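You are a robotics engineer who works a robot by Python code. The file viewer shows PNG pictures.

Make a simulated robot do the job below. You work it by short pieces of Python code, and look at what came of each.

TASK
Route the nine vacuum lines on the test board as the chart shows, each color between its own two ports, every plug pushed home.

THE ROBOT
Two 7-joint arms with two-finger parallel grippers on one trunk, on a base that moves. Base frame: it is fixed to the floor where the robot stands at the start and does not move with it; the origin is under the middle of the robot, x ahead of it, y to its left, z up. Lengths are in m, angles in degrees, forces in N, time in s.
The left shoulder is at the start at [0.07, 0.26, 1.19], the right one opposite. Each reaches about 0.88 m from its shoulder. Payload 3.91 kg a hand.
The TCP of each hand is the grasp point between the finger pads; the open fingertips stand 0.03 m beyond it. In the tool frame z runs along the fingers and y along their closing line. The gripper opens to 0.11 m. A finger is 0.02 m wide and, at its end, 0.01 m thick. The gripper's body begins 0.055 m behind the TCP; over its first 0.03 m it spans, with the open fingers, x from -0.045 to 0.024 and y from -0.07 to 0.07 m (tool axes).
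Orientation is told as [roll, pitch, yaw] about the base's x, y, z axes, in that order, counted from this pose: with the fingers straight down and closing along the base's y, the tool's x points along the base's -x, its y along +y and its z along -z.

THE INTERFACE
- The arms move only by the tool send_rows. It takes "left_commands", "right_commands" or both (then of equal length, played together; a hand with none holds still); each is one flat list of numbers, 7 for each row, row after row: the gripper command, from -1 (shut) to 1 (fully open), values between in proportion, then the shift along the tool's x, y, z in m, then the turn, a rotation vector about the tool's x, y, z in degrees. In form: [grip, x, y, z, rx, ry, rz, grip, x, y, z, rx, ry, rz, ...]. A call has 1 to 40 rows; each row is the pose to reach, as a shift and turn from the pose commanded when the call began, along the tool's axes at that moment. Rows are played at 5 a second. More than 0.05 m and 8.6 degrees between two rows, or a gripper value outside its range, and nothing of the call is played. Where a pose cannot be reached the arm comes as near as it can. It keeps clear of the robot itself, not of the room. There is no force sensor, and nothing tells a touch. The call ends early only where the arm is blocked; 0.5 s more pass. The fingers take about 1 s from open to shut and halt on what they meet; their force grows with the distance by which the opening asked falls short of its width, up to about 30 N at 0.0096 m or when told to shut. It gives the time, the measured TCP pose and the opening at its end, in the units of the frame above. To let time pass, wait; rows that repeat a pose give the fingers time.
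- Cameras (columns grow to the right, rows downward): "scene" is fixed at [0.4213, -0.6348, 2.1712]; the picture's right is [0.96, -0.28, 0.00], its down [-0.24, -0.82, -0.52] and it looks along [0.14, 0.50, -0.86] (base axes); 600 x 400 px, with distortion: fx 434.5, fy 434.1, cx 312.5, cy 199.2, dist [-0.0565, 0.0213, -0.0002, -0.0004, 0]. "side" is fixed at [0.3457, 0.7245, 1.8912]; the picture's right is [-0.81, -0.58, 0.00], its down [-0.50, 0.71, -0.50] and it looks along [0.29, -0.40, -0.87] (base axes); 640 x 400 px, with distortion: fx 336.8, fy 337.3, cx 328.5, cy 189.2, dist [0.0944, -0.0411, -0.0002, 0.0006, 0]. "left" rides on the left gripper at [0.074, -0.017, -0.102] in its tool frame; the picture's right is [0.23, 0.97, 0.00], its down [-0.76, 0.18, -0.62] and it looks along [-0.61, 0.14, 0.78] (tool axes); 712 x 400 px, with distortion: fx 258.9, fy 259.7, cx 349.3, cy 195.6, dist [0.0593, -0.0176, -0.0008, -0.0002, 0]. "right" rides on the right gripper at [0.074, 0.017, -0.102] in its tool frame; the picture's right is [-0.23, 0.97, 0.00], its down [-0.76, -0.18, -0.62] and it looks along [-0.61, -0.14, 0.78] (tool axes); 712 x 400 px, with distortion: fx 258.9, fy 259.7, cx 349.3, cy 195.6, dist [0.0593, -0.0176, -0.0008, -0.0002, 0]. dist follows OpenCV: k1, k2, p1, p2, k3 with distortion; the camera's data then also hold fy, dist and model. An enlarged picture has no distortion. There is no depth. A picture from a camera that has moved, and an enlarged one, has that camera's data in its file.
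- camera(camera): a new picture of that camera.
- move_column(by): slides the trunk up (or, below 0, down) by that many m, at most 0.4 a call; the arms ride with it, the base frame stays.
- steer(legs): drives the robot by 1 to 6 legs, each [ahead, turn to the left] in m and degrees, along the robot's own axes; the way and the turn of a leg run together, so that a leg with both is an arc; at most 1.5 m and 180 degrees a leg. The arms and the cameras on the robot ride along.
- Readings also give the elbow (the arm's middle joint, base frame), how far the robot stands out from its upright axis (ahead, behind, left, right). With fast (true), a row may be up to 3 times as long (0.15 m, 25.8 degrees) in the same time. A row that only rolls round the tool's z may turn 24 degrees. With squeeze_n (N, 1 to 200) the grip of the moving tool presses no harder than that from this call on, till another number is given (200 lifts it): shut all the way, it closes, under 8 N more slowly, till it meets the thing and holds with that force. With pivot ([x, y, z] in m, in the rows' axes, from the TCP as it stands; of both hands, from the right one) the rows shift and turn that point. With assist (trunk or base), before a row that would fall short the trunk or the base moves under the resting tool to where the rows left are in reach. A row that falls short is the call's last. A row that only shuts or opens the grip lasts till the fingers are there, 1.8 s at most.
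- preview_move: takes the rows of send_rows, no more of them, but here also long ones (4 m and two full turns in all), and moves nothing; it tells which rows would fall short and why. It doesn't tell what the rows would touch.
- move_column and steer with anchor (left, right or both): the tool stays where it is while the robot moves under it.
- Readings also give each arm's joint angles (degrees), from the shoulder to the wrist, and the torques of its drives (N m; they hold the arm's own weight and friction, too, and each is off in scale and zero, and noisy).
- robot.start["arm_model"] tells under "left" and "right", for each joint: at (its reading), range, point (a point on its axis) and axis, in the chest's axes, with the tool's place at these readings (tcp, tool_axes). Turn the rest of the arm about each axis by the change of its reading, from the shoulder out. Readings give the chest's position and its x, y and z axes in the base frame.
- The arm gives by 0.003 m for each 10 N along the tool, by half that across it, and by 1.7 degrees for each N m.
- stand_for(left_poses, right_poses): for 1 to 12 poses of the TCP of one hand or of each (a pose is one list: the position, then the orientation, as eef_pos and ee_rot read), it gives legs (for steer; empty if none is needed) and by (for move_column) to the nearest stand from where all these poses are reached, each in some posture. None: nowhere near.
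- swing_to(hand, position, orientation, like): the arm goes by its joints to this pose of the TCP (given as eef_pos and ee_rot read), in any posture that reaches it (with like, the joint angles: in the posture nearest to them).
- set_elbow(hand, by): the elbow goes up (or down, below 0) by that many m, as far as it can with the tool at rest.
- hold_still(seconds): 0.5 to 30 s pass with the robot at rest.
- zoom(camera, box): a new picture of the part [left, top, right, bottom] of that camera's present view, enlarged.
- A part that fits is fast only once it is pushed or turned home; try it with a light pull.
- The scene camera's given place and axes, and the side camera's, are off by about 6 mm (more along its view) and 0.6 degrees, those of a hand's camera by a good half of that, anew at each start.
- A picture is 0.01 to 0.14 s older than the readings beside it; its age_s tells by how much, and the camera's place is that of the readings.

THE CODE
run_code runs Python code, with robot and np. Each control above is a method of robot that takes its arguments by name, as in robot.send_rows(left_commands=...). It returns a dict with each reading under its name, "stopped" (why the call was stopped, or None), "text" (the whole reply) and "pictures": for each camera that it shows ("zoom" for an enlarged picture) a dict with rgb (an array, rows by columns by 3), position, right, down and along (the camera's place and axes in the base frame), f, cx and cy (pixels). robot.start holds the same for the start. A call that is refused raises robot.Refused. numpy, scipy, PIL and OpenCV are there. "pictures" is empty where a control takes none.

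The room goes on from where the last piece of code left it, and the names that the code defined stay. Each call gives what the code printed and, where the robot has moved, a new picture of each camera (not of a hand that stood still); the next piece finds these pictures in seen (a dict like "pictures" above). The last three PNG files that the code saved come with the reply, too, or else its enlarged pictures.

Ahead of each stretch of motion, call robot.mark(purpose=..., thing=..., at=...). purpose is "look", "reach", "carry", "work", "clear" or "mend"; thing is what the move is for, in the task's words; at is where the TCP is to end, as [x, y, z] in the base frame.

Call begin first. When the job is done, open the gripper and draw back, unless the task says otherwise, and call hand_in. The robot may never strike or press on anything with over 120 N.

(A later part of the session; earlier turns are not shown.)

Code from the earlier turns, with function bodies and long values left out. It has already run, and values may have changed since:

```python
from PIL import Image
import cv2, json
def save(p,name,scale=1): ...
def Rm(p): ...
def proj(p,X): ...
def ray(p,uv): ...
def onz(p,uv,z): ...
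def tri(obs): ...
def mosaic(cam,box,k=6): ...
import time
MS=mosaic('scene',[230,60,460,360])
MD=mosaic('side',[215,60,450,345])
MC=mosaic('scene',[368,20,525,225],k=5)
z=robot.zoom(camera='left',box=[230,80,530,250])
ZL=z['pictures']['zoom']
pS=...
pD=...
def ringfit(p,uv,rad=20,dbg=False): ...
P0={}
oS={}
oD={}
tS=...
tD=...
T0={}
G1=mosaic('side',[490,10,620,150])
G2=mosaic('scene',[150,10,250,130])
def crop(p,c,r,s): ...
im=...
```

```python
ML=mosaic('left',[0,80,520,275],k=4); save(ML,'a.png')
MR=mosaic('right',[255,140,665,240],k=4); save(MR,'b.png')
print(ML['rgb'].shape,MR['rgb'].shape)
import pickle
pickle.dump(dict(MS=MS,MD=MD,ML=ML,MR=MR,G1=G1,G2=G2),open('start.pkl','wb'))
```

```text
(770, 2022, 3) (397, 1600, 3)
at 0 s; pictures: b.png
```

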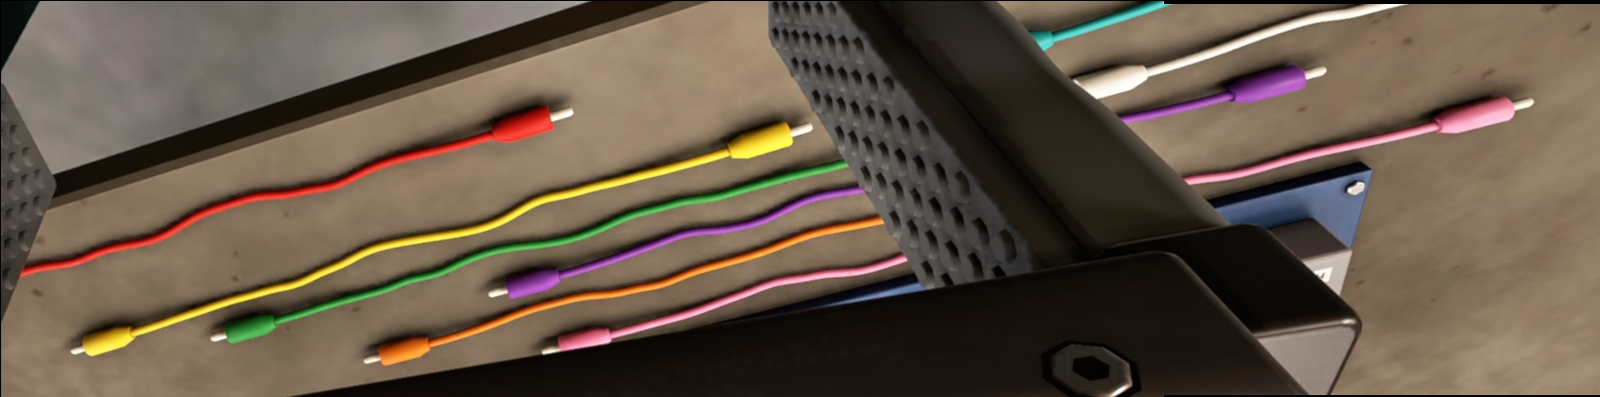

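View /workdir/runs/start0/a.png

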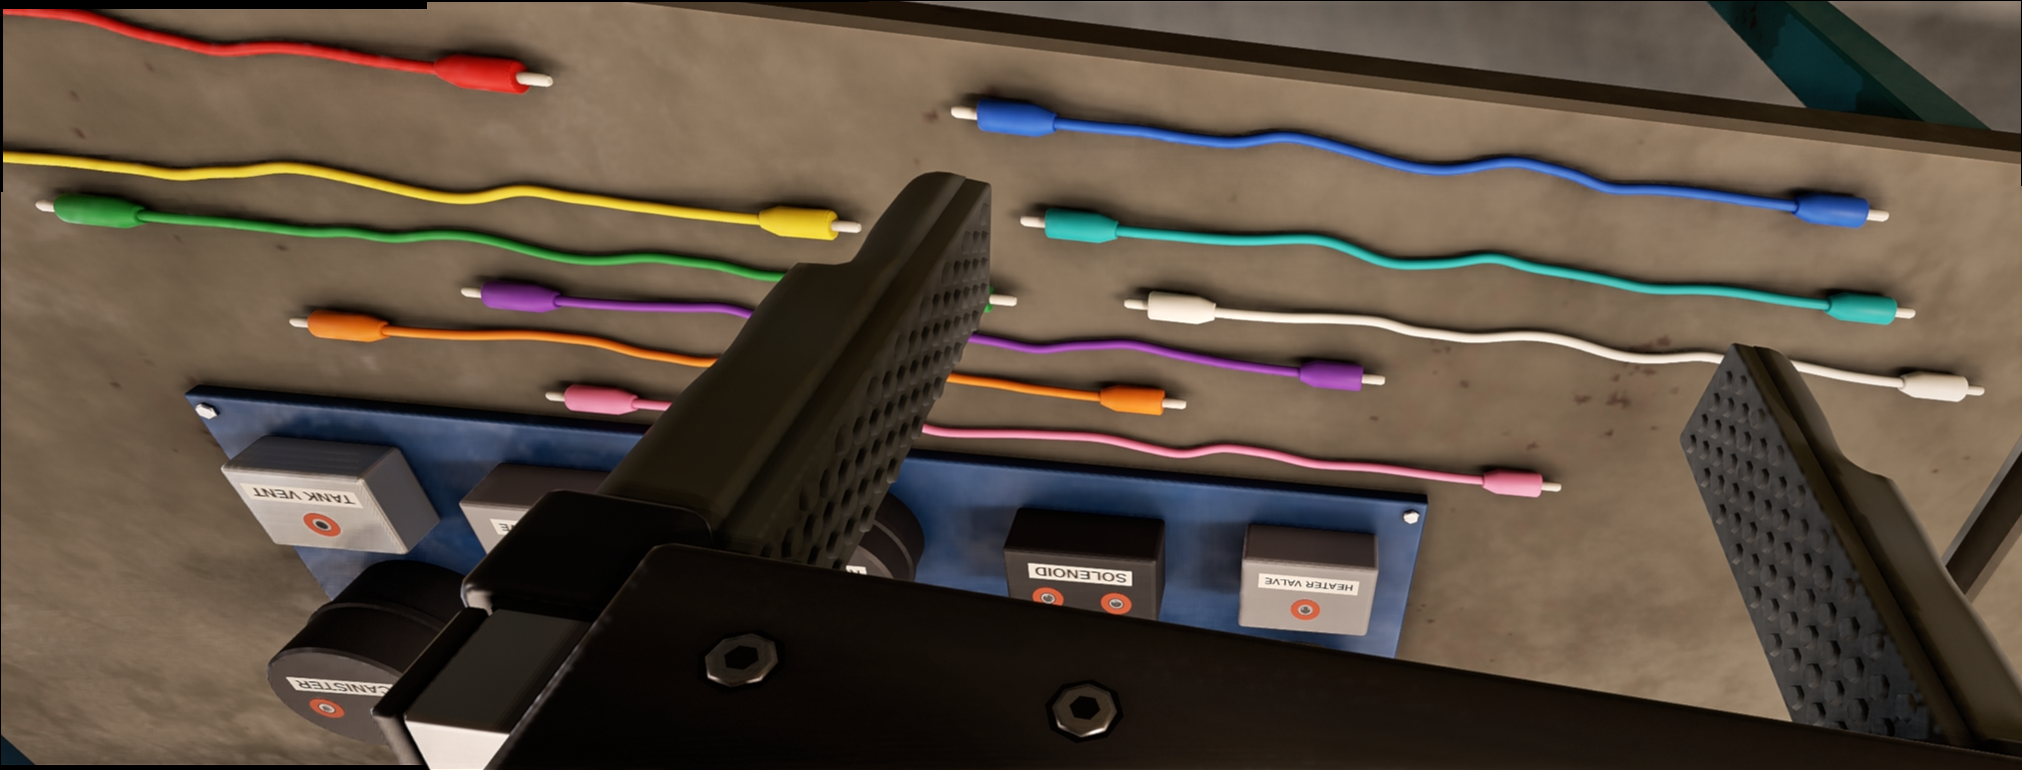

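```python
from scipy.spatial.transform import Rotation as Rot
from scipy.optimize import least_squares
def orth(M):
    U,_,Vt=np.linalg.svd(M); return U@Vt
tL=dict(redL=(551,81),yellowL=(860,228),greenL=(1016,301),greenR=(37,205),purpleR=(462,292),orangeR=(291,322),pinkR=(547,396),blueR=(951,112),blueL=(1888,216),tealR=(1021,221),tealL=(1914,313),whiteR=(1125,303),whiteL=(1983,391),purpleL=(1384,380),orangeL=(1185,404),pinkL=(1560,487),boltL=(1411,517),boltR=(205,410))
tR=dict(redL=(572,112),yellowL=(811,128),yellowR=(72,352),greenR=(212,338),purpleR=(490,293),orangeR=(365,361),purpleL=(1325,71),pinkL=(1532,101),boltL=(1355,188))
VIEWS=[]
def meta(p): return {k:v for k,v in p.items() if k!='rgb'}
def addview(cam,p,obs,pose=None):
    VIEWS.append(dict(cam=cam,p=meta(p),obs=obs,pose=pose))
addview('scene',MS,{**{k:(v,0.2) for k,v in oS.items()},**{k:(v,1.0) for k,v in tS.items()},'boltL':((481,372),1),'boltR':((934,1221),1)})
addview('side',MD,{**{k:(v,0.2) for k,v in oD.items()},**{k:(v,1.0) for k,v in tD.items()},'boltL':((409,1011),1),'boltR':((928,243),1)})
ol={k:(v,1.0) for k,v in tL.items()}
for k,uv in dict(heat=(1305,609),tank=(321,524),can2=(326,708),sol1=(1116,604)).items(): ol[k]=(ringfit(ML,uv,24 if k!='sol1' else 17)[0],0.4)
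addview('left',ML,ol,'L0'); addview('right',MR,{k:(v,1.0) for k,v in tR.items()},'R0')
CAL={c:np.zeros(6) for c in('scene','side','left','right')}
PTS={**P0,**T0,'boltL':np.array([0.7177,0.4623,0.8787]),'boltR':np.array([0.7865,-0.1755,0.881])}
PN={}
def corr(p,d,e=None):
    q=dict(p); R=orth(Rm(p)); o=np.array(p['position'],float)
    if e is not None: d=d+e
    q['position']=o+R.T@d[:3]; R2=(R.T@Rot.from_rotvec(d[3:]).as_matrix()).T
    q['right'],q['down'],q['along']=R2
    return q
def cc(cam,p): return corr(p,CAL[cam])
GROUPS=[['m1','m2','m3','m4','m5'],['sol1','sol2'],['res1','res2'],['pur1','pur2'],['can1','can2'],['heat','tank','sen'],['boltL','boltR']]
EXTRA=[]
def bundle(verbose=True):
    cams=list(CAL); names=sorted({k for v in VIEWS for k in v['obs']}); poses=sorted({v['pose'] for v in VIEWS if v['pose']})
    ni={k:i for i,k in enumerate(names)}; pi={k:i for i,k in enumerate(poses)}
    x0=np.concatenate([np.concatenate([CAL[c] for c in cams]),np.concatenate([PN.get(k,np.zeros(6)) for k in poses]),np.concatenate([PTS[k] for k in names])])
    n1=24;n2=24+6*len(poses)
    sf=np.r_[.005,.005,.008,[np.radians(.5)]*3]; sh=np.r_[[.0025]*3,[np.radians(.3)]*3]; sp=np.r_[[.0004]*3,[np.radians(.08)]*3]
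    pre=[(v,np.array([ni[k] for k in v['obs']]),np.array([v['obs'][k][0] for k in v['obs']],float),np.array([v['obs'][k][1] for k in v['obs']],float)) for v in VIEWS]
    def res(x,det=False):
        C=x[:24].reshape(4,6);E=x[n1:n2].reshape(-1,6);X=x[n2:].reshape(-1,3);r=[];dd=[]
        for v,idx,uv,sg in pre:
            q=corr(v['p'],C[cams.index(v['cam'])],E[pi[v['pose']]] if v['pose'] else None)
            e=proj(q,X[idx])-uv; r.append((e/sg[:,None]).ravel()); dd.append(e)
        if det: return dd
        r+=[C[0]/sf,C[1]/sf,C[2]/sh,C[3]/sh,(E/sp).ravel()]
        z=X[[ni[k] for k in tS],2]; r.append((z-z.mean())/.0004)
        for g in GROUPS:
            z=X[[ni[k] for k in g],2]; r.append((z-z.mean())/.00005)
        for f in EXTRA: r.append(np.atleast_1d(f(dict(zip(cams,C)),lambda k:X[ni[k]])))
        return np.concatenate(r)
    s=least_squares(res,x0,x_scale=1e-3,loss='soft_l1',f_scale=2.0); x=s.x
    for i,c in enumerate(cams): CAL[c]=x[6*i:6*i+6]
    for k in poses: PN[k]=x[n1+6*pi[k]:n1+6*pi[k]+6]
    for k in names: PTS[k]=x[n2+3*ni[k]:n2+3*ni[k]+3]
    cov=np.linalg.inv(s.jac.T@s.jac); sd=np.sqrt(np.diag(cov))
    if verbose:
        for v,e in zip(VIEWS,res(x,True)): print(v['cam'],v['pose'],len(e),'rms',np.sqrt((e**2).mean()).round(2),'max',np.abs(e).max().round(2))
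        for i,c in enumerate(cams): print(c,(CAL[c][:3]*1e3).round(1),np.degrees(CAL[c][3:]).round(2),'sd',(sd[6*i:6*i+3]*1e3).round(1))
        print('sd m3',(sd[n2+3*ni['m3']:][:3]*1e3).round(2))
bundle()
for k in PTS: print(k,PTS[k].round(4))
```

```text
scene None 38 rms 0.56 max 1.69
side None 38 rms 0.44 max 1.78
left L0 22 rms 0.75 max 2.63
right R0 9 rms 0.54 max 1.06
scene [ 3.2 -0.2 -1.8] [-0.31 -0.29 -0.1 ] sd [3.5 2.9 5.7]
side [-3.2  3.7  7.2] [ 0.11 -0.04 -0.26] sd [2.9 2.5 3.9]
left [-0.8 -1.4 -1.4] [-0.18 -0.28 -0.18] sd [2.  2.  1.9]
right [ 0.8  0.7 -0.2] [-0.33  0.02  0.58] sd [1.9 2.1 1.8]
sd m3 [3.55 2.58 3.13]
egr [0.8821 0.4278 0.9187]
reg [0.8999 0.326  0.9106]
heat [0.7731 0.4134 0.8996]
sol1 [0.7882 0.3072 0.9047]
sol2 [0.7924 0.2694 0.9047]
m1 [0.9108 0.2293 0.9151]
m2 [0.9147 0.1955 0.9151]
m3 [0.9186 0.1616 0.9151]
m4 [0.9225 0.1278 0.9151]
m5 [0.9264 0.094  0.9151]
res1 [0.807  0.1682 0.9149]
res2 [0.8113 0.1304 0.9149]
pur1 [0.8198 0.0284 0.9052]
pur2 [ 0.8241 -0.0094  0.9052]
sen [ 0.9373 -0.0026  0.8996]
can1 [ 0.9365 -0.0854  0.94  ]
can2 [ 0.9409 -0.1231  0.94  ]
tank [ 0.8313 -0.1165  0.8996]
whiteL [0.5666 0.7302 0.8649]
tealL [0.5328 0.6693 0.8649]
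blueL [0.4888 0.6283 0.865 ]
pinkL [0.679  0.5392 0.865 ]
purpleL [0.6313 0.4249 0.8651]
orangeL [0.6702 0.3262 0.865 ]
greenL [0.6268 0.2369 0.8649]
yellowL [0.6037 0.1644 0.865 ]
redL [0.5626 0.0396 0.8647]
whiteR [0.6156 0.2898 0.8649]
tealR [0.5824 0.2386 0.8651]
blueR [0.5369 0.2074 0.8651]
pinkR [ 0.7413 -0.0019  0.8653]
purpleR [ 0.6827 -0.0264  0.8655]
orangeR [ 0.7213 -0.1157  0.8655]
greenR [ 0.6781 -0.2056  0.8655]
yellowR [ 0.6679 -0.2966  0.8653]
redR [ 0.6133 -0.403   0.8653]
boltL [0.716  0.4621 0.8702]
boltR [ 0.789  -0.1775  0.8702]
at 0 s; pictures: none, as the robot has not moved
```

```python
R0=np.diag([-1.,1,-1])
def Rrpy(rpy): return Rot.from_euler('xyz',rpy,degrees=True).as_matrix()@R0
def rpyR(R): return Rot.from_matrix(R@R0.T).as_euler('xyz',degrees=True)
st=robot.start
def boxpts(b):
    return np.array([[x,y,z] for x in b[0] for y in b[1] for z in b[2]])
ED=[(i,j) for i in range(8) for j in range(i) if bin(i^j).count('1')==1]
def hboxes(side,op=0.11):
    s=-1 if side=='left' else 1; h=op/2
    return dict(f1=[(-.01,.01),(h,h+.01),(0,.03)],f2=[(-.01,.01),(-h-.01,-h),(0,.03)],f1b=[(-.01,.01),(h,h+.015),(-.04,0)],f2b=[(-.01,.01),(-h-.015,-h),(-.04,0)],
      body=[(-.024,.024),(-.055,.055),(-.115,-.055)],box=[(-.045,-.024),(-.02,.02),(-.125,-.075)],cam=[(.068,.098),(s*.017-.015,s*.017+.015),(-.128,-.098)])
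def overlay(p,cam,pos,R,bx,s=1.5):
    q=cc(cam,p); im=cv2.resize(p['rgb'],None,fx=s,fy=s,interpolation=cv2.INTER_CUBIC)
    im=np.clip(255*(im/255.)**0.65,0,255).astype(np.uint8)
    for k,b in bx.items():
        uv=(proj(q,boxpts(b)@R.T+pos)+.5)*s-.5
        for i,j in ED: cv2.line(im,tuple(np.round(uv[i]).astype(int).tolist()),tuple(np.round(uv[j]).astype(int).tolist()),(0,255,0) if k[0]!='b' else (0,255,255),1,cv2.LINE_AA)
    return im
Image.fromarray(overlay(G1,'side',np.array(st['right_eef_pos']),Rrpy(st['right_ee_rot']),hboxes('right'))).save('a.png')
Image.fromarray(overlay(G2,'scene',np.array(st['left_eef_pos']),Rrpy(st['left_ee_rot']),hboxes('left'))).save('b.png')
G3=mosaic('side',[370,110,477,245]); Image.fromarray(overlay(G3,'side',np.array(st['left_eef_pos']),Rrpy(st['left_ee_rot']),hboxes('left'))).save('c.png')
```

```text
at 0 s; pictures: a.png, b.png, c.png
```

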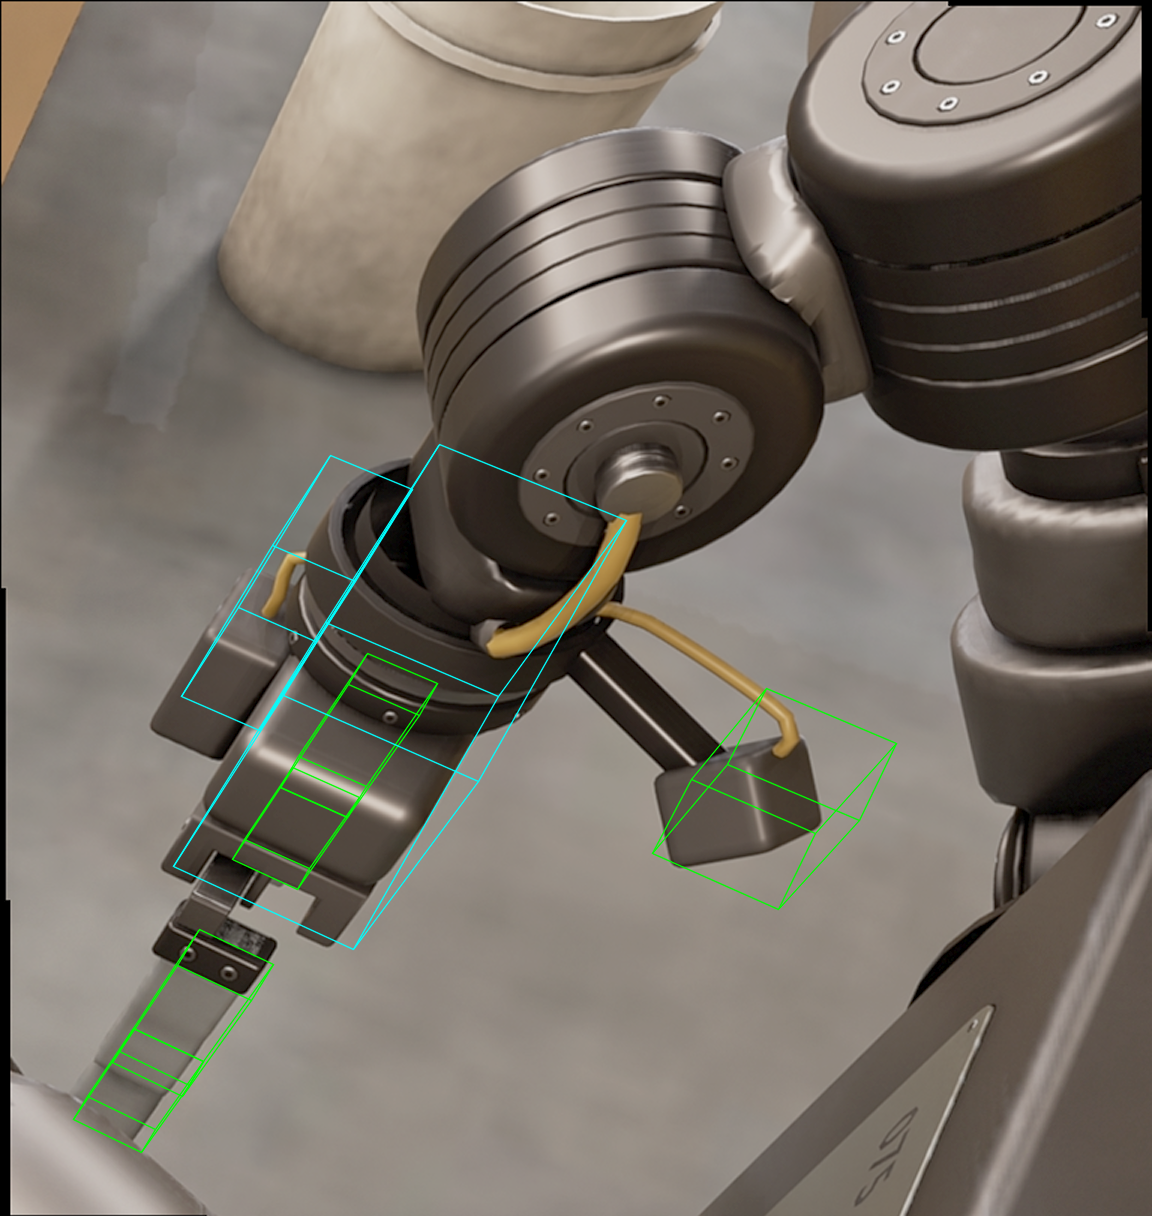

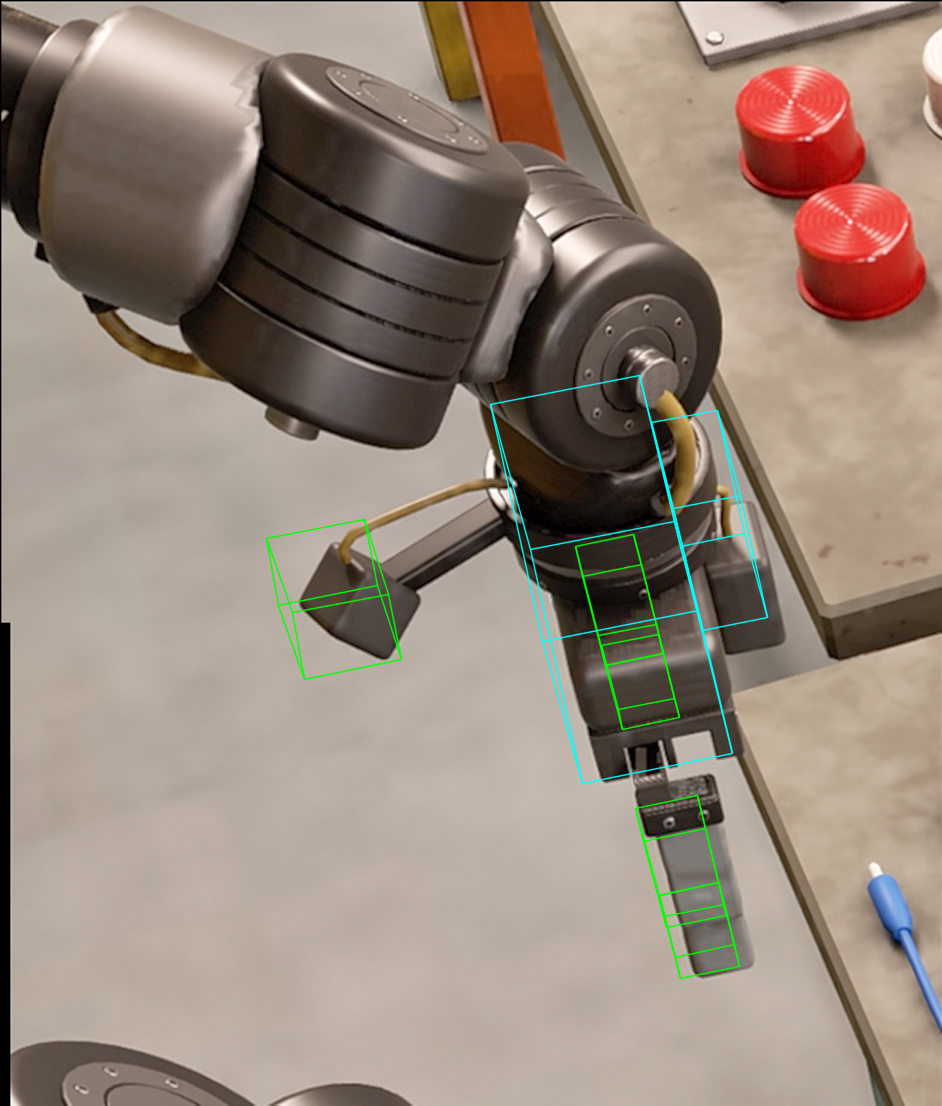

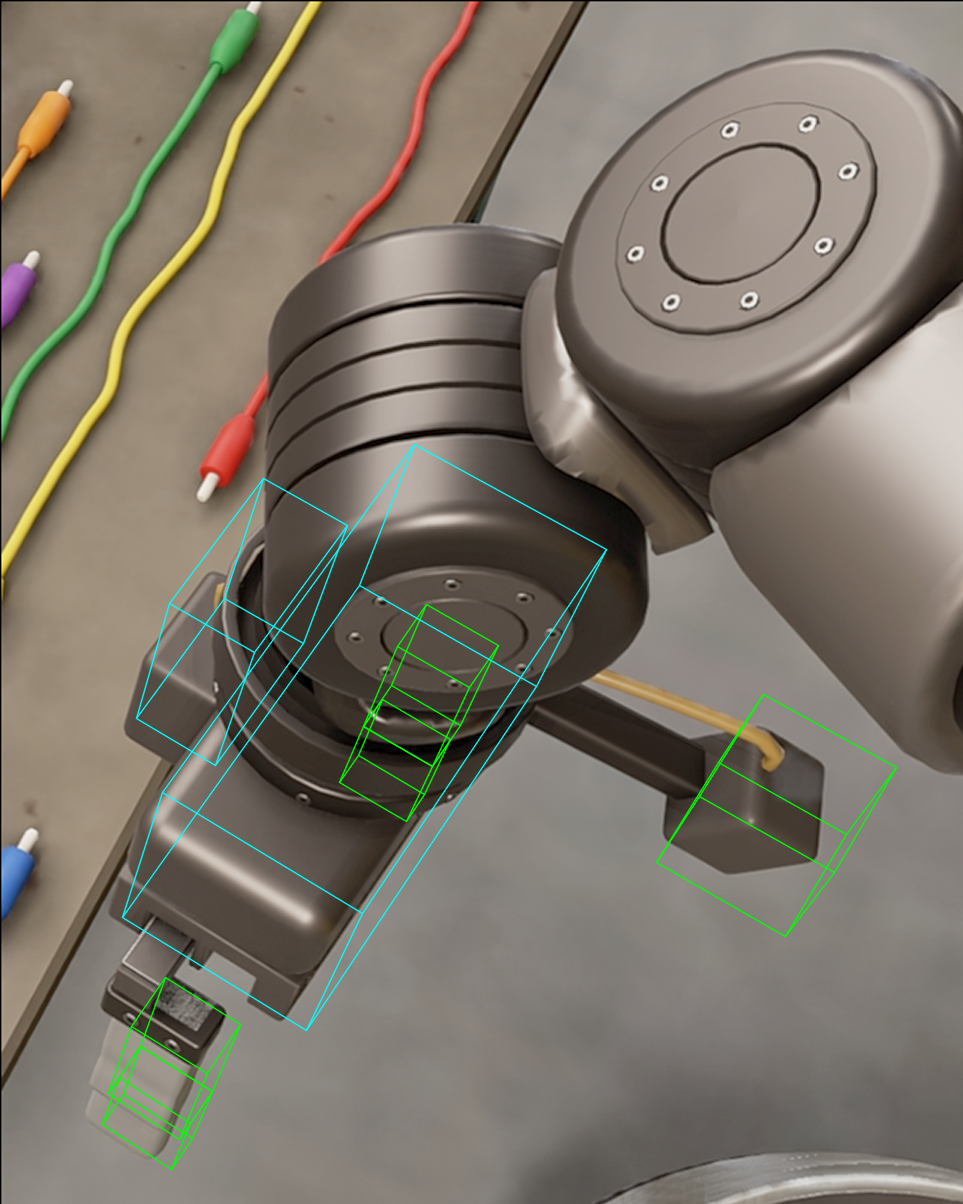

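```python
S=cc('scene',MS);D=cc('side',MD)
ZT=np.mean([PTS[k][2] for k in tS])-0.0065
d=PTS['m1']-PTS['m5']; d2=PTS['boltL']-PTS['boltR']; ang=np.arctan2(-d2[0],d2[1]); print('ZT',ZT,np.degrees(ang),np.degrees(np.arctan2(-d[0],d[1])))
U=np.array([np.cos(ang),np.sin(ang),0]);V=np.array([-np.sin(ang),np.cos(ang),0]);Z=np.array([0,0,1.])
def uvz(X): X=np.asarray(X); return np.stack([X@U,X@V,X@Z],-1)
print('edge',uvz(onz(S,[(5,175),(712,1820)],ZT)).round(3),uvz(onz(D,[(548,1680),(1398,100)],ZT)).round(3))
print('leg foot',uvz(onz(S,[(190,843),(230,832)],0)).round(3))
s0=cc('scene',st['pictures']['scene']);d0=cc('side',st['pictures']['side'])
print('corner R',uvz(onz(s0,[(361,393),(563,298)],ZT)).round(3),uvz(onz(d0,[(453,73),(293,376)],ZT)).round(3))
C=cc('scene',MC)
print('chart bottom',uvz(onz(C,[(42,385),(473,1030)],ZT)).round(3))
print('chart top',uvz(tri([(C,(220,33)),(d0,(147,110))])[0]))
for zz in (0.15,0.25,0.3): print('base rim',zz,onz(s0,[(253,335)],zz).round(3),onz(d0,[(409,290)],zz).round(3))
for k in PTS: print(k,uvz(PTS[k]).round(3))
z=robot.zoom(camera='scene',box=[0,120,300,400]); save(z['pictures']['zoom'],'a.png',1.5)
z=robot.zoom(camera='side',box=[380,150,640,400]); save(z['pictures']['zoom'],'b.png',1.5)
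```

```text
ZT 0.8586103783320383 6.509507918397301 6.549880154611341
edge [[ 0.53   0.68   0.859]
 [ 0.528 -0.495  0.859]] [[ 0.528  0.624  0.859]
 [ 0.533 -0.57   0.859]]
leg foot [[0.555 0.64  0.   ]
 [0.595 0.637 0.   ]]
corner R [[ 0.528 -0.592  0.859]
 [ 1.234 -0.593  0.859]] [[ 0.531 -0.59   0.859]
 [ 0.521  0.703  0.859]]
chart bottom [[ 1.078  0.416  0.859]
 [ 1.079 -0.234  0.859]]
chart top [1.14132042 0.36837969 1.20998781]
base rim 0.15 [[ 0.286 -0.098  0.15 ]] [[0.261 0.152 0.15 ]]
base rim 0.25 [[ 0.293 -0.125  0.25 ]] [[0.266 0.186 0.25 ]]
base rim 0.3 [[ 0.297 -0.138  0.3  ]] [[0.269 0.202 0.3  ]]
egr [0.925 0.325 0.919]
reg [0.931 0.222 0.911]
heat [0.815 0.323 0.9  ]
sol1 [0.818 0.216 0.905]
sol2 [0.818 0.178 0.905]
m1 [0.931 0.125 0.915]
m2 [0.931 0.091 0.915]
m3 [0.931 0.056 0.915]
m4 [0.931 0.022 0.915]
m5 [ 0.931 -0.012  0.915]
res1 [0.821 0.076 0.915]
res2 [0.821 0.038 0.915]
pur1 [ 0.818 -0.065  0.905]
pur2 [ 0.818 -0.103  0.905]
sen [ 0.931 -0.109  0.9  ]
can1 [ 0.921 -0.191  0.94 ]
can2 [ 0.921 -0.229  0.94 ]
tank [ 0.813 -0.21   0.9  ]
whiteL [0.646 0.661 0.865]
tealL [0.605 0.605 0.865]
blueL [0.557 0.569 0.865]
pinkL [0.736 0.459 0.865]
purpleL [0.675 0.351 0.865]
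orangeL [0.703 0.248 0.865]
greenL [0.65  0.164 0.865]
yellowL [0.618 0.095 0.865]
redL [ 0.563 -0.024  0.865]
whiteR [0.645 0.218 0.865]
tealR [0.606 0.171 0.865]
blueR [0.557 0.145 0.865]
pinkR [ 0.736 -0.086  0.865]
purpleR [ 0.675 -0.104  0.865]
orangeR [ 0.704 -0.197  0.866]
greenR [ 0.65  -0.281  0.866]
yellowR [ 0.63  -0.37   0.865]
redR [ 0.564 -0.47   0.865]
boltL [0.764 0.378 0.87 ]
boltR [ 0.764 -0.266  0.87 ]
at 0 s; pictures: a.png, b.png
```

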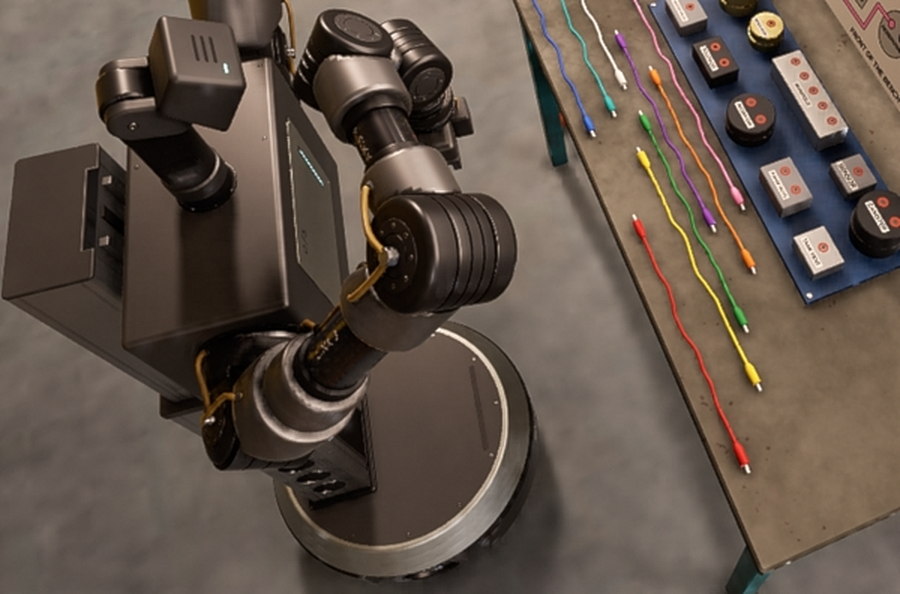

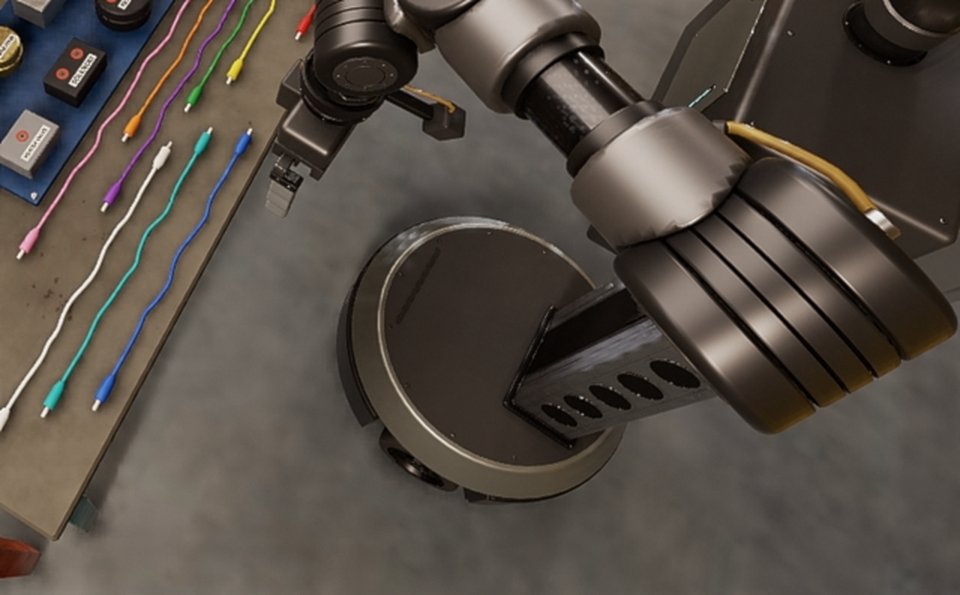

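```python
AM=st['arm_model']
class Arm:
    def __init__(s,side):
        m=AM[side]; s.side=side; s.q0=np.radians(m['at']); s.lim=np.radians(m['range']); s.p=np.array(m['point']); s.a=np.array(m['axis']); s.a/=np.linalg.norm(s.a,axis=1)[:,None]
        s.t=np.array(m['tcp']); s.R=orth(np.array(m['tool_axes']).T)
        s.K=np.array([[[0,-a[2],a[1]],[a[2],0,-a[0]],[-a[1],a[0],0]] for a in s.a]); s.K2=s.K@s.K
    def fk(s,q):
        # batched: q (...,7)
        q=np.asarray(q); sh=q.shape[:-1]; R=np.broadcast_to(np.eye(3),sh+(3,3)); t=np.zeros(sh+(3,)); P=[];A=[]
        for i in range(7):
            P.append(R@s.p[i]+t);A.append(R@s.a[i]); d=(q[...,i]-s.q0[i])[...,None,None]
            Ri=np.eye(3)+np.sin(d)*s.K[i]+(1-np.cos(d))*s.K2[i]
            R=R@Ri; t=P[-1]-R@s.p[i]
        return R@s.t+t,R@s.R,np.stack(P,-2),np.stack(A,-2)
    def ik(s,pos,Rt,q,it=60,lam=0.03):
        q=q.copy()
        for _ in range(it):
            p,R,P,A=s.fk(q)
            e=np.concatenate([pos-p,0.3*Rot.from_matrix((Rt@np.swapaxes(R,-1,-2)).reshape(-1,3,3)).as_rotvec().reshape(p.shape)],-1)
            J=np.swapaxes(np.concatenate([np.cross(A,p[...,None,:]-P),0.3*A],-1),-1,-2)
            dq=(np.swapaxes(J,-1,-2)@np.linalg.solve(J@np.swapaxes(J,-1,-2)+lam**2*np.eye(6),e[...,None]))[...,0]
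            n=np.abs(dq).max(-1,keepdims=True); q=np.clip(q+dq*np.minimum(1,0.4/np.maximum(n,1e-9)),s.lim[:,0],s.lim[:,1])
        return q,np.linalg.norm(e,axis=-1)
    def margin(s,q): return np.degrees(np.minimum(q-s.lim[:,0],s.lim[:,1]-q))
ARM={s:Arm(s) for s in('left','right')}
for s in ARM:
    p,R,P,A=ARM[s].fk(np.zeros(7)); print(s,p.round(3),R.round(2).T.tolist()); print(P.round(3).tolist()); print(A.round(2).tolist())
def Rz(a): return Rot.from_euler('z',a,degrees=True).as_matrix()
def pickR(a,th):
    a=np.array([a[0],a[1],0.]);a/=np.linalg.norm(a);t=np.radians(th)
    z=np.sin(t)*a-np.cos(t)*Z; x=-np.cos(t)*a-np.sin(t)*Z
    return np.stack([x,np.cross(z,x),z],1)
def insR(az,th):
    # az: heading of the fingers from U, + to the left
    h=Rz(az)@U;t=np.radians(th); z=np.cos(t)*h-np.sin(t)*Z; x=np.sin(t)*h+np.cos(t)*Z
    return np.stack([x,np.cross(z,x),z],1)
rng=np.random.default_rng(0)
def chestT(b): # b=(x,y,heading,zc)
    return np.array([b[0],b[1],b[3]]),Rz(b[2])
def clear(side,q,b):
    A_=ARM[side];p,R,P,A=A_.fk(q); o,Rb=chestT(b)
    pts=np.stack([P[...,1,:]*(1-f)+P[...,3,:]*f for f in(.5,.75,1)]+[P[...,3,:]*(1-f)+P[...,4,:]*f for f in(.33,.66,1)]+[P[...,5,:]],-2)
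    dch=np.linalg.norm(np.maximum(np.abs(pts-[0.03,0,-0.08])-[0.12,0.17,0.2],0),axis=-1).min(-1)-0.055
    W=uvz(pts@Rb.T+o); dt=np.linalg.norm(np.stack([np.maximum(0.53-W[...,0],0),np.maximum(W[...,2]-ZT,0)],-1),axis=-1).min(-1)-0.06
    return dch,dt
def sols(side,pos,R,b,n=150):
    A_=ARM[side];o,Rb=chestT(b)
    q,e=A_.ik(Rb.T@(pos-o),Rb.T@R,rng.uniform(A_.lim[:,0],A_.lim[:,1],(n,7)))
    q=q[e<5e-4]
    if not len(q): return q
    dch,dt=clear(side,q,b); return q[(dch>0.01)&(dt>0.02)]
def best(side,pos,R,b,n=150):
    q=sols(side,pos,R,b,n)
    if not len(q): return -1,None
    m=ARM[side].margin(q).min(1); i=m.argmax(); return m[i],np.degrees(q[i]).round(0)
COL=['red','white','blue','green','orange','yellow','purple','teal','pink']
def pickpose(name,th):
    a=V if name[-1]=='L' else -V; R=pickR(a,th); g=PTS[name]-0.03*a; return g-0.024*R[:,2],R
def inspose(port,az,th):
    R=insR(az,th); return PTS[port]+0.016*Z-0.024*R[:,2],R
t0=time.time()
b=(0.18,0.05,6.5,1.19)
for c in COL:
    print(c,best('left',*pickpose(c+'L',28),b),best('right',*pickpose(c+'R',28),b))
for s,pt,az in [('left','reg',-30),('left','m4',-20),('left','m3',0),('right','m3',0),('right','m2',20),('right','can1',30),('left','tank',0),('left','res2',0),('right','sol1',0),('left','egr',-30)]:
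    print(s,pt,best(s,*inspose(pt,az,28),b))
print(time.time()-t0)
```

```text
left [ 0.07   0.26  -0.878] [[-1.0, -0.0, -0.0], [-0.0, 1.0, 0.0], [0.0, 0.0, -1.0]]
[[0.07, 0.188, 0.0], [0.07, 0.26, 0.0], [0.07, 0.26, -0.113], [0.101, 0.26, -0.378], [0.07, 0.26, -0.61], [0.07, 0.26, -0.688], [0.07, 0.26, -0.743]]
[[0.0, -1.0, -0.0], [1.0, -0.0, 0.0], [-0.0, -0.0, 1.0], [-0.0, -1.0, -0.0], [1.0, 0.0, 0.0], [-0.0, -1.0, -0.0], [-0.0, -0.0, 1.0]]
right [ 0.07  -0.26  -0.878] [[-1.0, 0.0, -0.0], [0.0, 1.0, 0.0], [0.0, 0.0, -1.0]]
[[0.07, -0.188, 0.0], [0.07, -0.26, 0.0], [0.07, -0.26, -0.113], [0.101, -0.26, -0.378], [0.07, -0.26, -0.61], [0.07, -0.26, -0.688], [0.07, -0.26, -0.743]]
[[0.0, -1.0, -0.0], [-1.0, 0.0, -0.0], [0.0, 0.0, -1.0], [-0.0, -1.0, -0.0], [-1.0, 0.0, -0.0], [-0.0, -1.0, -0.0], [0.0, 0.0, -1.0]]
red (-1, None) (np.float64(2.9599730387167287), array([ 112.,   43., -144.,  129.,  -78.,  -16.,  -99.]))
white (np.float64(21.04484476951804), array([ 103.,   -1.,  126.,  102.,   25.,    1., -100.])) (-1, None)
blue (np.float64(9.349283265398771), array([ 104.,  -14.,  128.,  128.,   26.,  -16., -101.])) (-1, None)
green (np.float64(5.409327660401457), array([ 112.,  -18., -139.,   96.,  -62.,   24.,  -77.])) (np.float64(10.145999104839287), array([ 109.,   10., -137.,  112.,  -72.,    5.,  -87.]))
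orange (np.float64(7.758500066510715), array([ 105.,   -2., -132.,   91.,  -76.,   13.,  -94.])) (np.float64(6.535482698977269), array([ 104.,   -0., -131.,   91.,  -77.,   12.,  -95.]))
yellow (np.float64(1.8818235628173232), array([ 103.,  -21., -124.,   88.,  -80.,   21.,  -79.])) (np.float64(4.409650145787933), array([ 106.,   27., -134.,  118.,  -80.,   -5.,  -94.]))
purple (np.float64(10.354504837058625), array([ 107.,   12., -136.,  106.,  -74.,    5.,  -94.])) (np.float64(9.07039143063301), array([ 106.,  -14., -132.,   87.,  -74.,   21.,  -87.]))
teal (np.float64(15.68278523182334), array([ 107.,   -7.,  131.,  116.,   21.,   -7., -101.])) (-1, None)
pink (np.float64(8.021147637761812), array([ 106.,   23., -139.,   91.,  -73.,    2., -117.])) (np.float64(2.5367372854795716), array([ 103.,  -20., -140.,   67.,  -73.,   29., -101.]))
left reg (np.float64(56.83071751154352), array([  61.,   40.,  -66.,   87.,  -26.,  -22., -104.]))
left m4 (np.float64(37.68292445586508), array([ 72.,  15., -85.,  81., -21., -48., -85.]))
left m3 (np.float64(33.7726224346255), array([ 68.,  11., -78.,  81., -23., -70., -80.]))
right m3 (np.float64(25.9196308862622), array([ 67.,   3., -78.,  73., -17., -71., -86.]))
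right m2 (np.float64(29.839075779958897), array([ 72.,   7., -85.,  75., -21., -49., -85.]))
right can1 (np.float64(52.88971710185243), array([  62.,   44.,  -63.,   91.,  -31.,  -21., -102.]))
left tank (-1, None)
left res2 (np.float64(25.222438518173696), array([  60.,   13.,  -83.,  103.,    4.,  -90., -101.]))
right sol1 (np.float64(5.679085828206606), array([ 63., -17., -87.,  68.,   5., -85., -98.]))
left egr (np.float64(58.60448368143895), array([  64.,   51.,  -70.,   85.,  -25.,   -9., -103.]))
3.498821496963501
at 0 s; pictures: none, as the robot has not moved
```

```python
t0=time.time()
for zc in (1.3,1.42):
  for bu in (0.2,0.28):
    bx=bu*U+0.07*V
    print('zc',zc,'bu',bu)
    for c in COL:
        ctr=(PTS[c+'L']+PTS[c+'R'])/2; row=[]
        for hd in (-30,-15,0,15,30):
            b=(bx[0],bx[1],6.5+hd,zc)
            row.append('%3d/%3d'%(best('left',*pickpose(c+'L',27),b,80)[0],best('right',*pickpose(c+'R',27),b,80)[0]))
        print('  %-7s'%c,' | '.join(row))
print(time.time()-t0)
```

```text
zc 1.3 bu 0.2
  red       2/ 14 |  -1/ 10 |  -1/  8 |  -1/ 19 |  -1/ 18
  white    34/ -1 |  29/ -1 |  14/ -1 |  10/ -1 |  21/  4
  blue     13/ -1 |  15/ -1 |   6/ -1 |  11/ -1 |   2/ 11
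  green     4/  2 |  11/  0 |   2/ 11 |  -1/  9 |  -1/ 10
  orange    7/ -1 |  11/  7 |   9/ 10 |  -1/  7 |  -1/  3
  yellow    7/ 11 |   9/  0 |  -1/  9 |  -1/ 11 |  -1/ 16
  purple    7/ -1 |   9/ -1 |   8/  0 |   7/  7 |  -1/  3
  teal     23/ -1 |  22/ -1 |   9/ -1 |   3/ -1 |   9/  8
  pink     16/ -1 |   4/ -1 |   9/  3 |  12/  7 |  10/  2
zc 1.3 bu 0.28
  red       5/  9 |  -1/  1 |  -1/ 13 |  -1/ 11 |  -1/ 12
  white    25/ -1 |  26/ -1 |  15/ -1 |  10/ -1 |  10/  3
  blue      7/ -1 |   6/ -1 |   4/ -1 |   0/ -1 |  11/  6
  green     9/  8 |  13/ 10 |   3/  2 |  -1/  0 |  -1/  4
  orange    8/ -1 |   6/ 11 |  11/ 11 |   1/  3 |  -1/  2
  yellow   11/  9 |   4/  4 |  -1/  5 |  -1/  8 |  -1/  6
  purple    5/ -1 |   6/  1 |   8/ 11 |   0/ 10 |   1/  4
  teal     14/ -1 |  14/ -1 |  11/ -1 |   2/ -1 |  12/  7
  pink      6/ -1 |   7/ -1 |   4/  9 |   8/  8 |   5/  0
zc 1.42 bu 0.2
  red       5/ 29 |  -1/ 21 |  -1/ 21 |  -1/ 25 |  -1/ 37
  white    35/ -1 |  30/ -1 |  29/ -1 |  34/ -1 |  30/  7
  blue     33/ -1 |  22/ -1 |  18/ -1 |  18/ -1 |  23/  6
  green    12/ 16 |   2/ 14 |   2/  9 |  -1/ 11 |  -1/ 18
  orange    6/ -1 |   9/ 18 |  10/ 10 |  -1/ 13 |  -1/ 14
  yellow   10/ 25 |   7/ 17 |  -1/ 15 |  -1/ 17 |  -1/ 24
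  purple   10/ -1 |   6/ -1 |   9/  6 |  14/ 13 |  -1/ 13
  teal     41/ -1 |  27/ -1 |  21/ -1 |  24/ -1 |  32/  0
  pink     22/ -1 |  19/ -1 |  18/ 14 |  26/ 13 |  -1/ 15
zc 1.42 bu 0.28
  red       4/ 22 |  -1/ 21 |  -1/ 23 |  -1/ 32 |  -1/ 31
  white    33/ -1 |  31/ -1 |  26/ -1 |  28/ -1 |  33/ -1
  blue     27/ -1 |  26/ -1 |  20/ -1 |  17/ -1 |  18/  4
  green     9/ 13 |   0/  8 |   3/  6 |  -1/ 11 |  -1/ 13
  orange   11/ -1 |   9/ 10 |  10/  9 |   1/ 12 |  -1/ 14
  yellow    8/ 17 |   6/ 13 |  -1/ 13 |  -1/ 17 |  -1/ 24
  purple   12/ -1 |   6/  1 |   6/  8 |   7/  0 |   0/  4
  teal     34/ -1 |  26/ -1 |  22/ -1 |  20/ -1 |  24/  5
  pink     15/ -1 |  17/ -1 |  14/ 10 |  16/ 11 |  18/ 12
33.90992307662964
at 0 s; pictures: none, as the robot has not moved
```

```python
def ikopt(A_,pos,Rt,q,it=70,lam=0.02):
    q=q.copy()
    for k in range(it):
        p,R,P,A=A_.fk(q)
        e=np.concatenate([pos-p,0.3*Rot.from_matrix((Rt@np.swapaxes(R,-1,-2)).reshape(-1,3,3)).as_rotvec().reshape(p.shape)],-1)
        J=np.swapaxes(np.concatenate([np.cross(A,p[...,None,:]-P),0.3*A],-1),-1,-2)
        Jp=np.swapaxes(J,-1,-2)@np.linalg.inv(J@np.swapaxes(J,-1,-2)+lam**2*np.eye(6))
        dq=(Jp@e[...,None])[...,0]
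        if k<it-8:
            lo=np.degrees(q-A_.lim[:,0]);hi=np.degrees(A_.lim[:,1]-q); m=np.minimum(lo,hi).min(-1,keepdims=True)
            g=np.exp(-(lo-m)/5)-np.exp(-(hi-m)/5)
            n=np.linalg.svd(J)[2][...,-1,:]
            dq=dq+n*(n*g).sum(-1,keepdims=True)*0.25*(1-k/it)
        n=np.abs(dq).max(-1,keepdims=True); q=q+dq*np.minimum(1,0.4/np.maximum(n,1e-9))
    return q,np.linalg.norm(e,axis=-1)
SEEDS=np.radians([[105,10,-130,95,-70,10,-90],[65,25,-75,90,-20,-40,-90],[40,30,0,90,0,-60,-90],[80,70,-100,100,-60,40,-120]])
def scan(side,pos,R,B):
    # B (n,4) stands -> margin (n,), q
    A_=ARM[side];B=np.asarray(B,float);Rb=Rot.from_euler('z',B[:,2:3],degrees=True).as_matrix();o=B[:,[0,1,3]]
    pl=np.einsum('nji,nj->ni',Rb,pos-o)[:,None];Rl=(np.swapaxes(Rb,1,2)@R)[:,None]
    q,e=ikopt(A_,pl,Rl,np.tile(SEEDS,(len(B),1,1)))
    m=A_.margin(q).min(-1); p,_,P,A=A_.fk(q)
    pts=np.stack([P[...,1,:]*(1-f)+P[...,3,:]*f for f in(.5,.75,1)]+[P[...,3,:]*(1-f)+P[...,4,:]*f for f in(.33,.66,1)]+[P[...,5,:]],-2)
    dch=np.linalg.norm(np.maximum(np.abs(pts-[0.03,0,-0.08])-[0.12,0.17,0.2],0),axis=-1).min(-1)-0.055
    m=np.where((e<1e-3)&(dch>0.01),m,-99); i=m.argmax(1); ar=np.arange(len(B))
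    return m[ar,i],q[ar,i]
def stands(us,vs,hs,zs):
    G=np.array([[u,v,h,z] for u in us for v in vs for h in hs for z in zs]); xy=G[:,:1]*U+G[:,1:2]*V
    return G,np.c_[xy[:,:2],G[:,2]+6.5,G[:,3]]
t0=time.time()
G,B=stands([0.12,0.2,0.28,0.36],[-0.15,-0.05,0.05,0.15,0.25],[-45,-30,-15,0,15,30,45],[1.3,1.42])
TH=dict(red=(25,25),white=(25,25),blue=(27,10),green=(10,25),orange=(10,25),yellow=(10,25),purple=(10,25),teal=(25,10),pink=(10,10))
MM={}
for c in COL:
    mL,_=scan('left',*pickpose(c+'L',TH[c][0]),B);mR,_=scan('right',*pickpose(c+'R',TH[c][1]),B);MM[c]=np.minimum(mL,mR)
for zi,zc in enumerate([1.3,1.42]):
  for ui,u in enumerate([0.12,0.2,0.28,0.36]):
    for vi,v in enumerate([-0.15,-0.05,0.05,0.15,0.25]):
        s=''
        for c in COL:
            m=MM[c].reshape(4,5,7,2)[ui,vi,:,zi]; s+=' %s %3d@%-3d(%3d)'%(c[:2],m.max(),[-45,-30,-15,0,15,30,45][m.argmax()],m[3])
        print(zc,u,'%5.2f'%v,s)
print(time.time()-t0)
```

```text
1.3 0.12 -0.15  re  12@-15(  9) wh -99@-45(-99) bl  -1@30 (-99) gr  12@15 (  8) or   9@15 (-35) ye  12@0  ( 12) pu  11@30 (-99) te -99@-45(-99) pi -99@-45(-99)
1.3 0.12 -0.05  re  13@-30( -3) wh -99@-45(-99) bl  13@45 (-99) gr  12@0  ( 12) or  11@15 (  6) ye  12@0  ( 12) pu  11@15 (-10) te   8@30 (-99) pi  18@15 (-14)
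1.3 0.12  0.05  re  14@-30(-99) wh   4@30 (-99) bl  14@30 ( -8) gr  12@0  ( 12) or  11@0  ( 11) ye  13@-15( 11) pu  12@15 (  9) te  20@30 (-99) pi  17@15 ( 14)
1.3 0.12  0.15  re  11@-45(-99) wh  12@30 (-99) bl  12@15 (  7) gr  13@-15(  5) or  14@-15( 12) ye  18@-30( -5) pu  12@0  ( 12) te  14@15 (  2) pi  18@0  ( 18)
1.3 0.12  0.25  re  -5@-30(-99) wh  11@15 (-10) bl  11@15 ( 11) gr  16@-30(-99) or  18@-15( -7) ye  19@-30(-99) pu  13@0  ( 13) te  13@15 ( 12) pi  18@0  ( 18)
1.3 0.2 -0.15  re  12@-15(  7) wh -99@-45(-99) bl  14@45 (-99) gr  13@15 ( 10) or  13@30 ( -3) ye  12@0  ( 12) pu  14@30 (-99) te -99@-45(-99) pi  13@15 (-99)
1.3 0.2 -0.05  re  13@-30( -3) wh  -4@30 (-99) bl  21@45 (-99) gr  12@0  ( 12) or  13@15 ( 11) ye  13@-15( 11) pu  13@30 (  0) te  17@45 (-99) pi  20@15 (  7)
1.3 0.2  0.05  re  14@-45(-99) wh  11@45 (-99) bl  14@30 ( -6) gr  13@-15( 12) or  12@0  ( 12) ye  13@-30( 11) pu  13@15 ( 12) te  16@30 (-99) pi  19@15 ( 19)
1.3 0.2  0.15  re  16@-45(-99) wh  14@30 (-99) bl  12@30 (  5) gr  13@-15(  8) or  12@-15( 12) ye  15@-30(  0) pu  12@0  ( 12) te  14@30 (  3) pi  20@0  ( 20)
1.3 0.2  0.25  re   3@-45(-99) wh  13@15 ( -2) bl  11@15 (  9) gr  16@-30( -7) or  15@-30(  4) ye  17@-30(-99) pu  13@-15( 12) te  12@15 ( 11) pi  20@0  ( 20)
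1.3 0.28 -0.15  re   9@-15(  3) wh -99@-45(-99) bl   8@45 (-99) gr  13@15 (  8) or  14@30 (  0) ye  12@0  ( 12) pu  15@30 (-99) te   8@45 (-99) pi  20@30 ( -3)
1.3 0.28 -0.05  re  11@-30( -5) wh   4@45 (-99) bl  16@45 (-99) gr  12@0  ( 12) or  13@15 ( 12) ye  11@-15(  9) pu  14@30 (  0) te  19@45 (-99) pi  20@15 ( 10)
1.3 0.28  0.05  re  15@-45(-99) wh  16@45 (-99) bl  14@45 ( -9) gr  12@-15( 10) or  12@0  ( 12) ye  12@-30(  8) pu  12@15 ( 12) te  17@45 (-99) pi  19@0  ( 19)
1.3 0.28  0.15  re  11@-45(-99) wh  13@45 (-99) bl  10@30 (  1) gr  13@-30(  7) or  13@-15( 11) ye  15@-45( -1) pu  11@0  ( 11) te  13@30 (  1) pi  19@0  ( 19)
1.3 0.28  0.25  re   0@-45(-99) wh  13@30 ( -2) bl   8@15 (  5) gr  15@-30( -5) or  14@-30(  6) ye  21@-45(-99) pu  12@-15( 10) te  10@15 (  7) pi  19@0  ( 19)
1.3 0.36 -0.15  re -99@-45(-99) wh -99@-45(-99) bl   1@45 (-99) gr  13@15 (  4) or  15@30 ( -1) ye   3@15 (  3) pu  17@45 (-99) te   2@45 (-99) pi  15@30 ( -2)
1.3 0.36 -0.05  re   5@-30(-99) wh   0@45 (-99) bl   8@45 (-99) gr  10@0  ( 10) or  13@15 (  9) ye   5@0  (  5) pu  15@30 ( -1) te  11@45 (-99) pi  20@15 (  9)
1.3 0.36  0.05  re  10@-45(-99) wh  12@45 (-99) bl  10@45 (-99) gr   9@-15(  6) or  11@0  ( 11) ye   7@-15(  3) pu  12@15 (  8) te  16@45 (-99) pi  17@15 ( 17)
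1.3 0.36  0.15  re   4@-45(-99) wh  15@45 (-99) bl -99@-45(-99) gr  12@-30(  3) or  11@-15(  8) ye  12@-30( -5) pu  10@0  ( 10) te  10@30 ( -3) pi  17@0  ( 17)
1.3 0.36  0.25  re  -6@-45(-99) wh  11@30 ( -5) bl -99@-45(-99) gr  16@-45( -7) or  13@-30(  4) ye  17@-45(-99) pu  10@-15(  7) te   7@15 (  1) pi  17@0  ( 17)
1.42 0.12 -0.15  re  13@-15(  8) wh -99@-45(-99) bl -99@-45(-99) gr  13@15 (  1) or  13@15 (-99) ye  15@15 ( 13) pu -99@-45(-99) te -99@-45(-99) pi -99@-45(-99)
1.42 0.12 -0.05  re  14@-30(-99) wh -99@-45(-99) bl   9@30 (-99) gr  13@0  ( 13) or  11@15 (-41) ye  18@-15( 15) pu   9@15 (-99) te -99@-45(-99) pi -99@-45(-99)
1.42 0.12  0.05  re  12@-30(-99) wh -99@-45(-99) bl  21@30 (-99) gr  16@0  ( 16) or  15@0  ( 15) ye  21@-15(  8) pu   9@15 ( -7) te  20@30 (-99) pi  10@0  ( 10)
1.42 0.12  0.15  re -99@-45(-99) wh -99@-45(-99) bl  19@30 (  6) gr  20@-15(-99) or  13@-15( -3) ye  12@-15(-99) pu  13@0  ( 13) te  18@15 (-99) pi  18@0  ( 18)
1.42 0.12  0.25  re -99@-45(-99) wh   9@15 (-99) bl  13@0  ( 13) gr   9@-15(-99) or  13@-15(-99) ye -99@-45(-99) pu  16@-15( 10) te  20@15 ( 14) pi  14@0  ( 14)
1.42 0.2 -0.15  re  12@-15(  8) wh -99@-45(-99) bl -99@-45(-99) gr  13@15 (  9) or  11@15 (-99) ye  13@15 ( 12) pu  13@30 (-99) te -99@-45(-99) pi -99@-45(-99)
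1.42 0.2 -0.05  re  14@-30(-99) wh -99@-45(-99) bl  19@45 (-99) gr  14@15 ( 13) or  14@15 (  9) ye  14@0  ( 14) pu  12@15 (-99) te   3@30 (-99) pi  21@15 ( -1)
1.42 0.2  0.05  re  16@-45(-99) wh -99@-45(-99) bl  19@30 (-99) gr  14@0  ( 14) or  13@0  ( 13) ye  20@-30( 11) pu  13@15 ( 11) te  20@30 (-99) pi  21@15 ( 19)
1.42 0.2  0.15  re  14@-45(-99) wh  12@30 (-99) bl  13@30 (  6) gr  18@-30(  7) or  21@-15( 16) ye  21@-30(-99) pu  13@15 ( 13) te  21@30 (  3) pi  23@0  ( 23)
1.42 0.2  0.25  re -99@-45(-99) wh  14@30 (-99) bl  10@15 ( 10) gr  21@-30(-99) or  20@-15(-99) ye  16@-30(-99) pu  15@0  ( 15) te  18@30 ( 14) pi  22@0  ( 22)
1.42 0.28 -0.15  re   9@-15(  6) wh -99@-45(-99) bl   5@45 (-99) gr  13@30 (  9) or  14@30 ( -1) ye  11@30 ( 11) pu  13@30 (-99) te -99@-45(-99) pi  18@30 (-99)
1.42 0.28 -0.05  re  13@-30(-99) wh -99@-45(-99) bl  17@45 (-99) gr  11@15 ( 11) or  13@15 ( 10) ye  11@-15( 11) pu  14@30 (  0) te  18@45 (-99) pi  20@15 (  9)
1.42 0.28  0.05  re  16@-45(-99) wh  14@45 (-99) bl  19@45 (-99) gr  12@-15( 12) or  13@15 ( 13) ye  14@-30( 10) pu  13@30 ( 10) te  21@45 (-99) pi  21@15 ( 20)
1.42 0.28  0.15  re  10@-45(-99) wh  16@45 (-99) bl  11@30 (  4) gr  15@-30(  8) or  14@0  ( 14) ye  19@-45(-99) pu  12@15 ( 12) te  19@45 (  3) pi  22@15 ( 22)
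1.42 0.28  0.25  re -99@-45(-99) wh  14@30 (-99) bl   8@15 (  7) gr  20@-30(-99) or  21@-30(  5) ye  20@-45(-99) pu  16@-30( 13) te  11@15 ( 11) pi  22@-15( 21)
1.42 0.36 -0.15  re   6@-30(  1) wh -99@-45(-99) bl -99@-45(-99) gr  12@45 (  6) or  14@30 ( -1) ye   8@0  (  8) pu  16@45 (-99) te -99@-45(-99) pi  20@30 (-99)
1.42 0.36 -0.05  re  11@-45(-99) wh -99@-45(-99) bl   9@45 (-99) gr   9@0  (  9) or  12@30 (  9) ye   8@-30(  7) pu  14@45 (  0) te  12@45 (-99) pi  20@30 ( 10)
1.42 0.36  0.05  re  11@-45(-99) wh  10@45 (-99) bl  15@45 (-99) gr  10@-15(  9) or  11@0  ( 11) ye  12@-45(  7) pu  11@30 (  9) te  18@45 (-99) pi  20@30 ( 19)
1.42 0.36  0.15  re   3@-45(-99) wh  16@45 (-99) bl   9@45 (-99) gr  13@-30(  5) or  12@-15( 11) ye  18@-45(-99) pu  10@0  ( 10) te  14@45 (-99) pi  20@15 ( 20)
1.42 0.36  0.25  re -99@-45(-99) wh  12@30 (-99) bl   3@15 (  1) gr  19@-45(-99) or  18@-45(  5) ye  18@-45(-99) pu  11@-30( 10) te   9@30 (  6) pi  20@-30( 20)
38.953190326690674
at 0 s; pictures: none, as the robot has not moved
```

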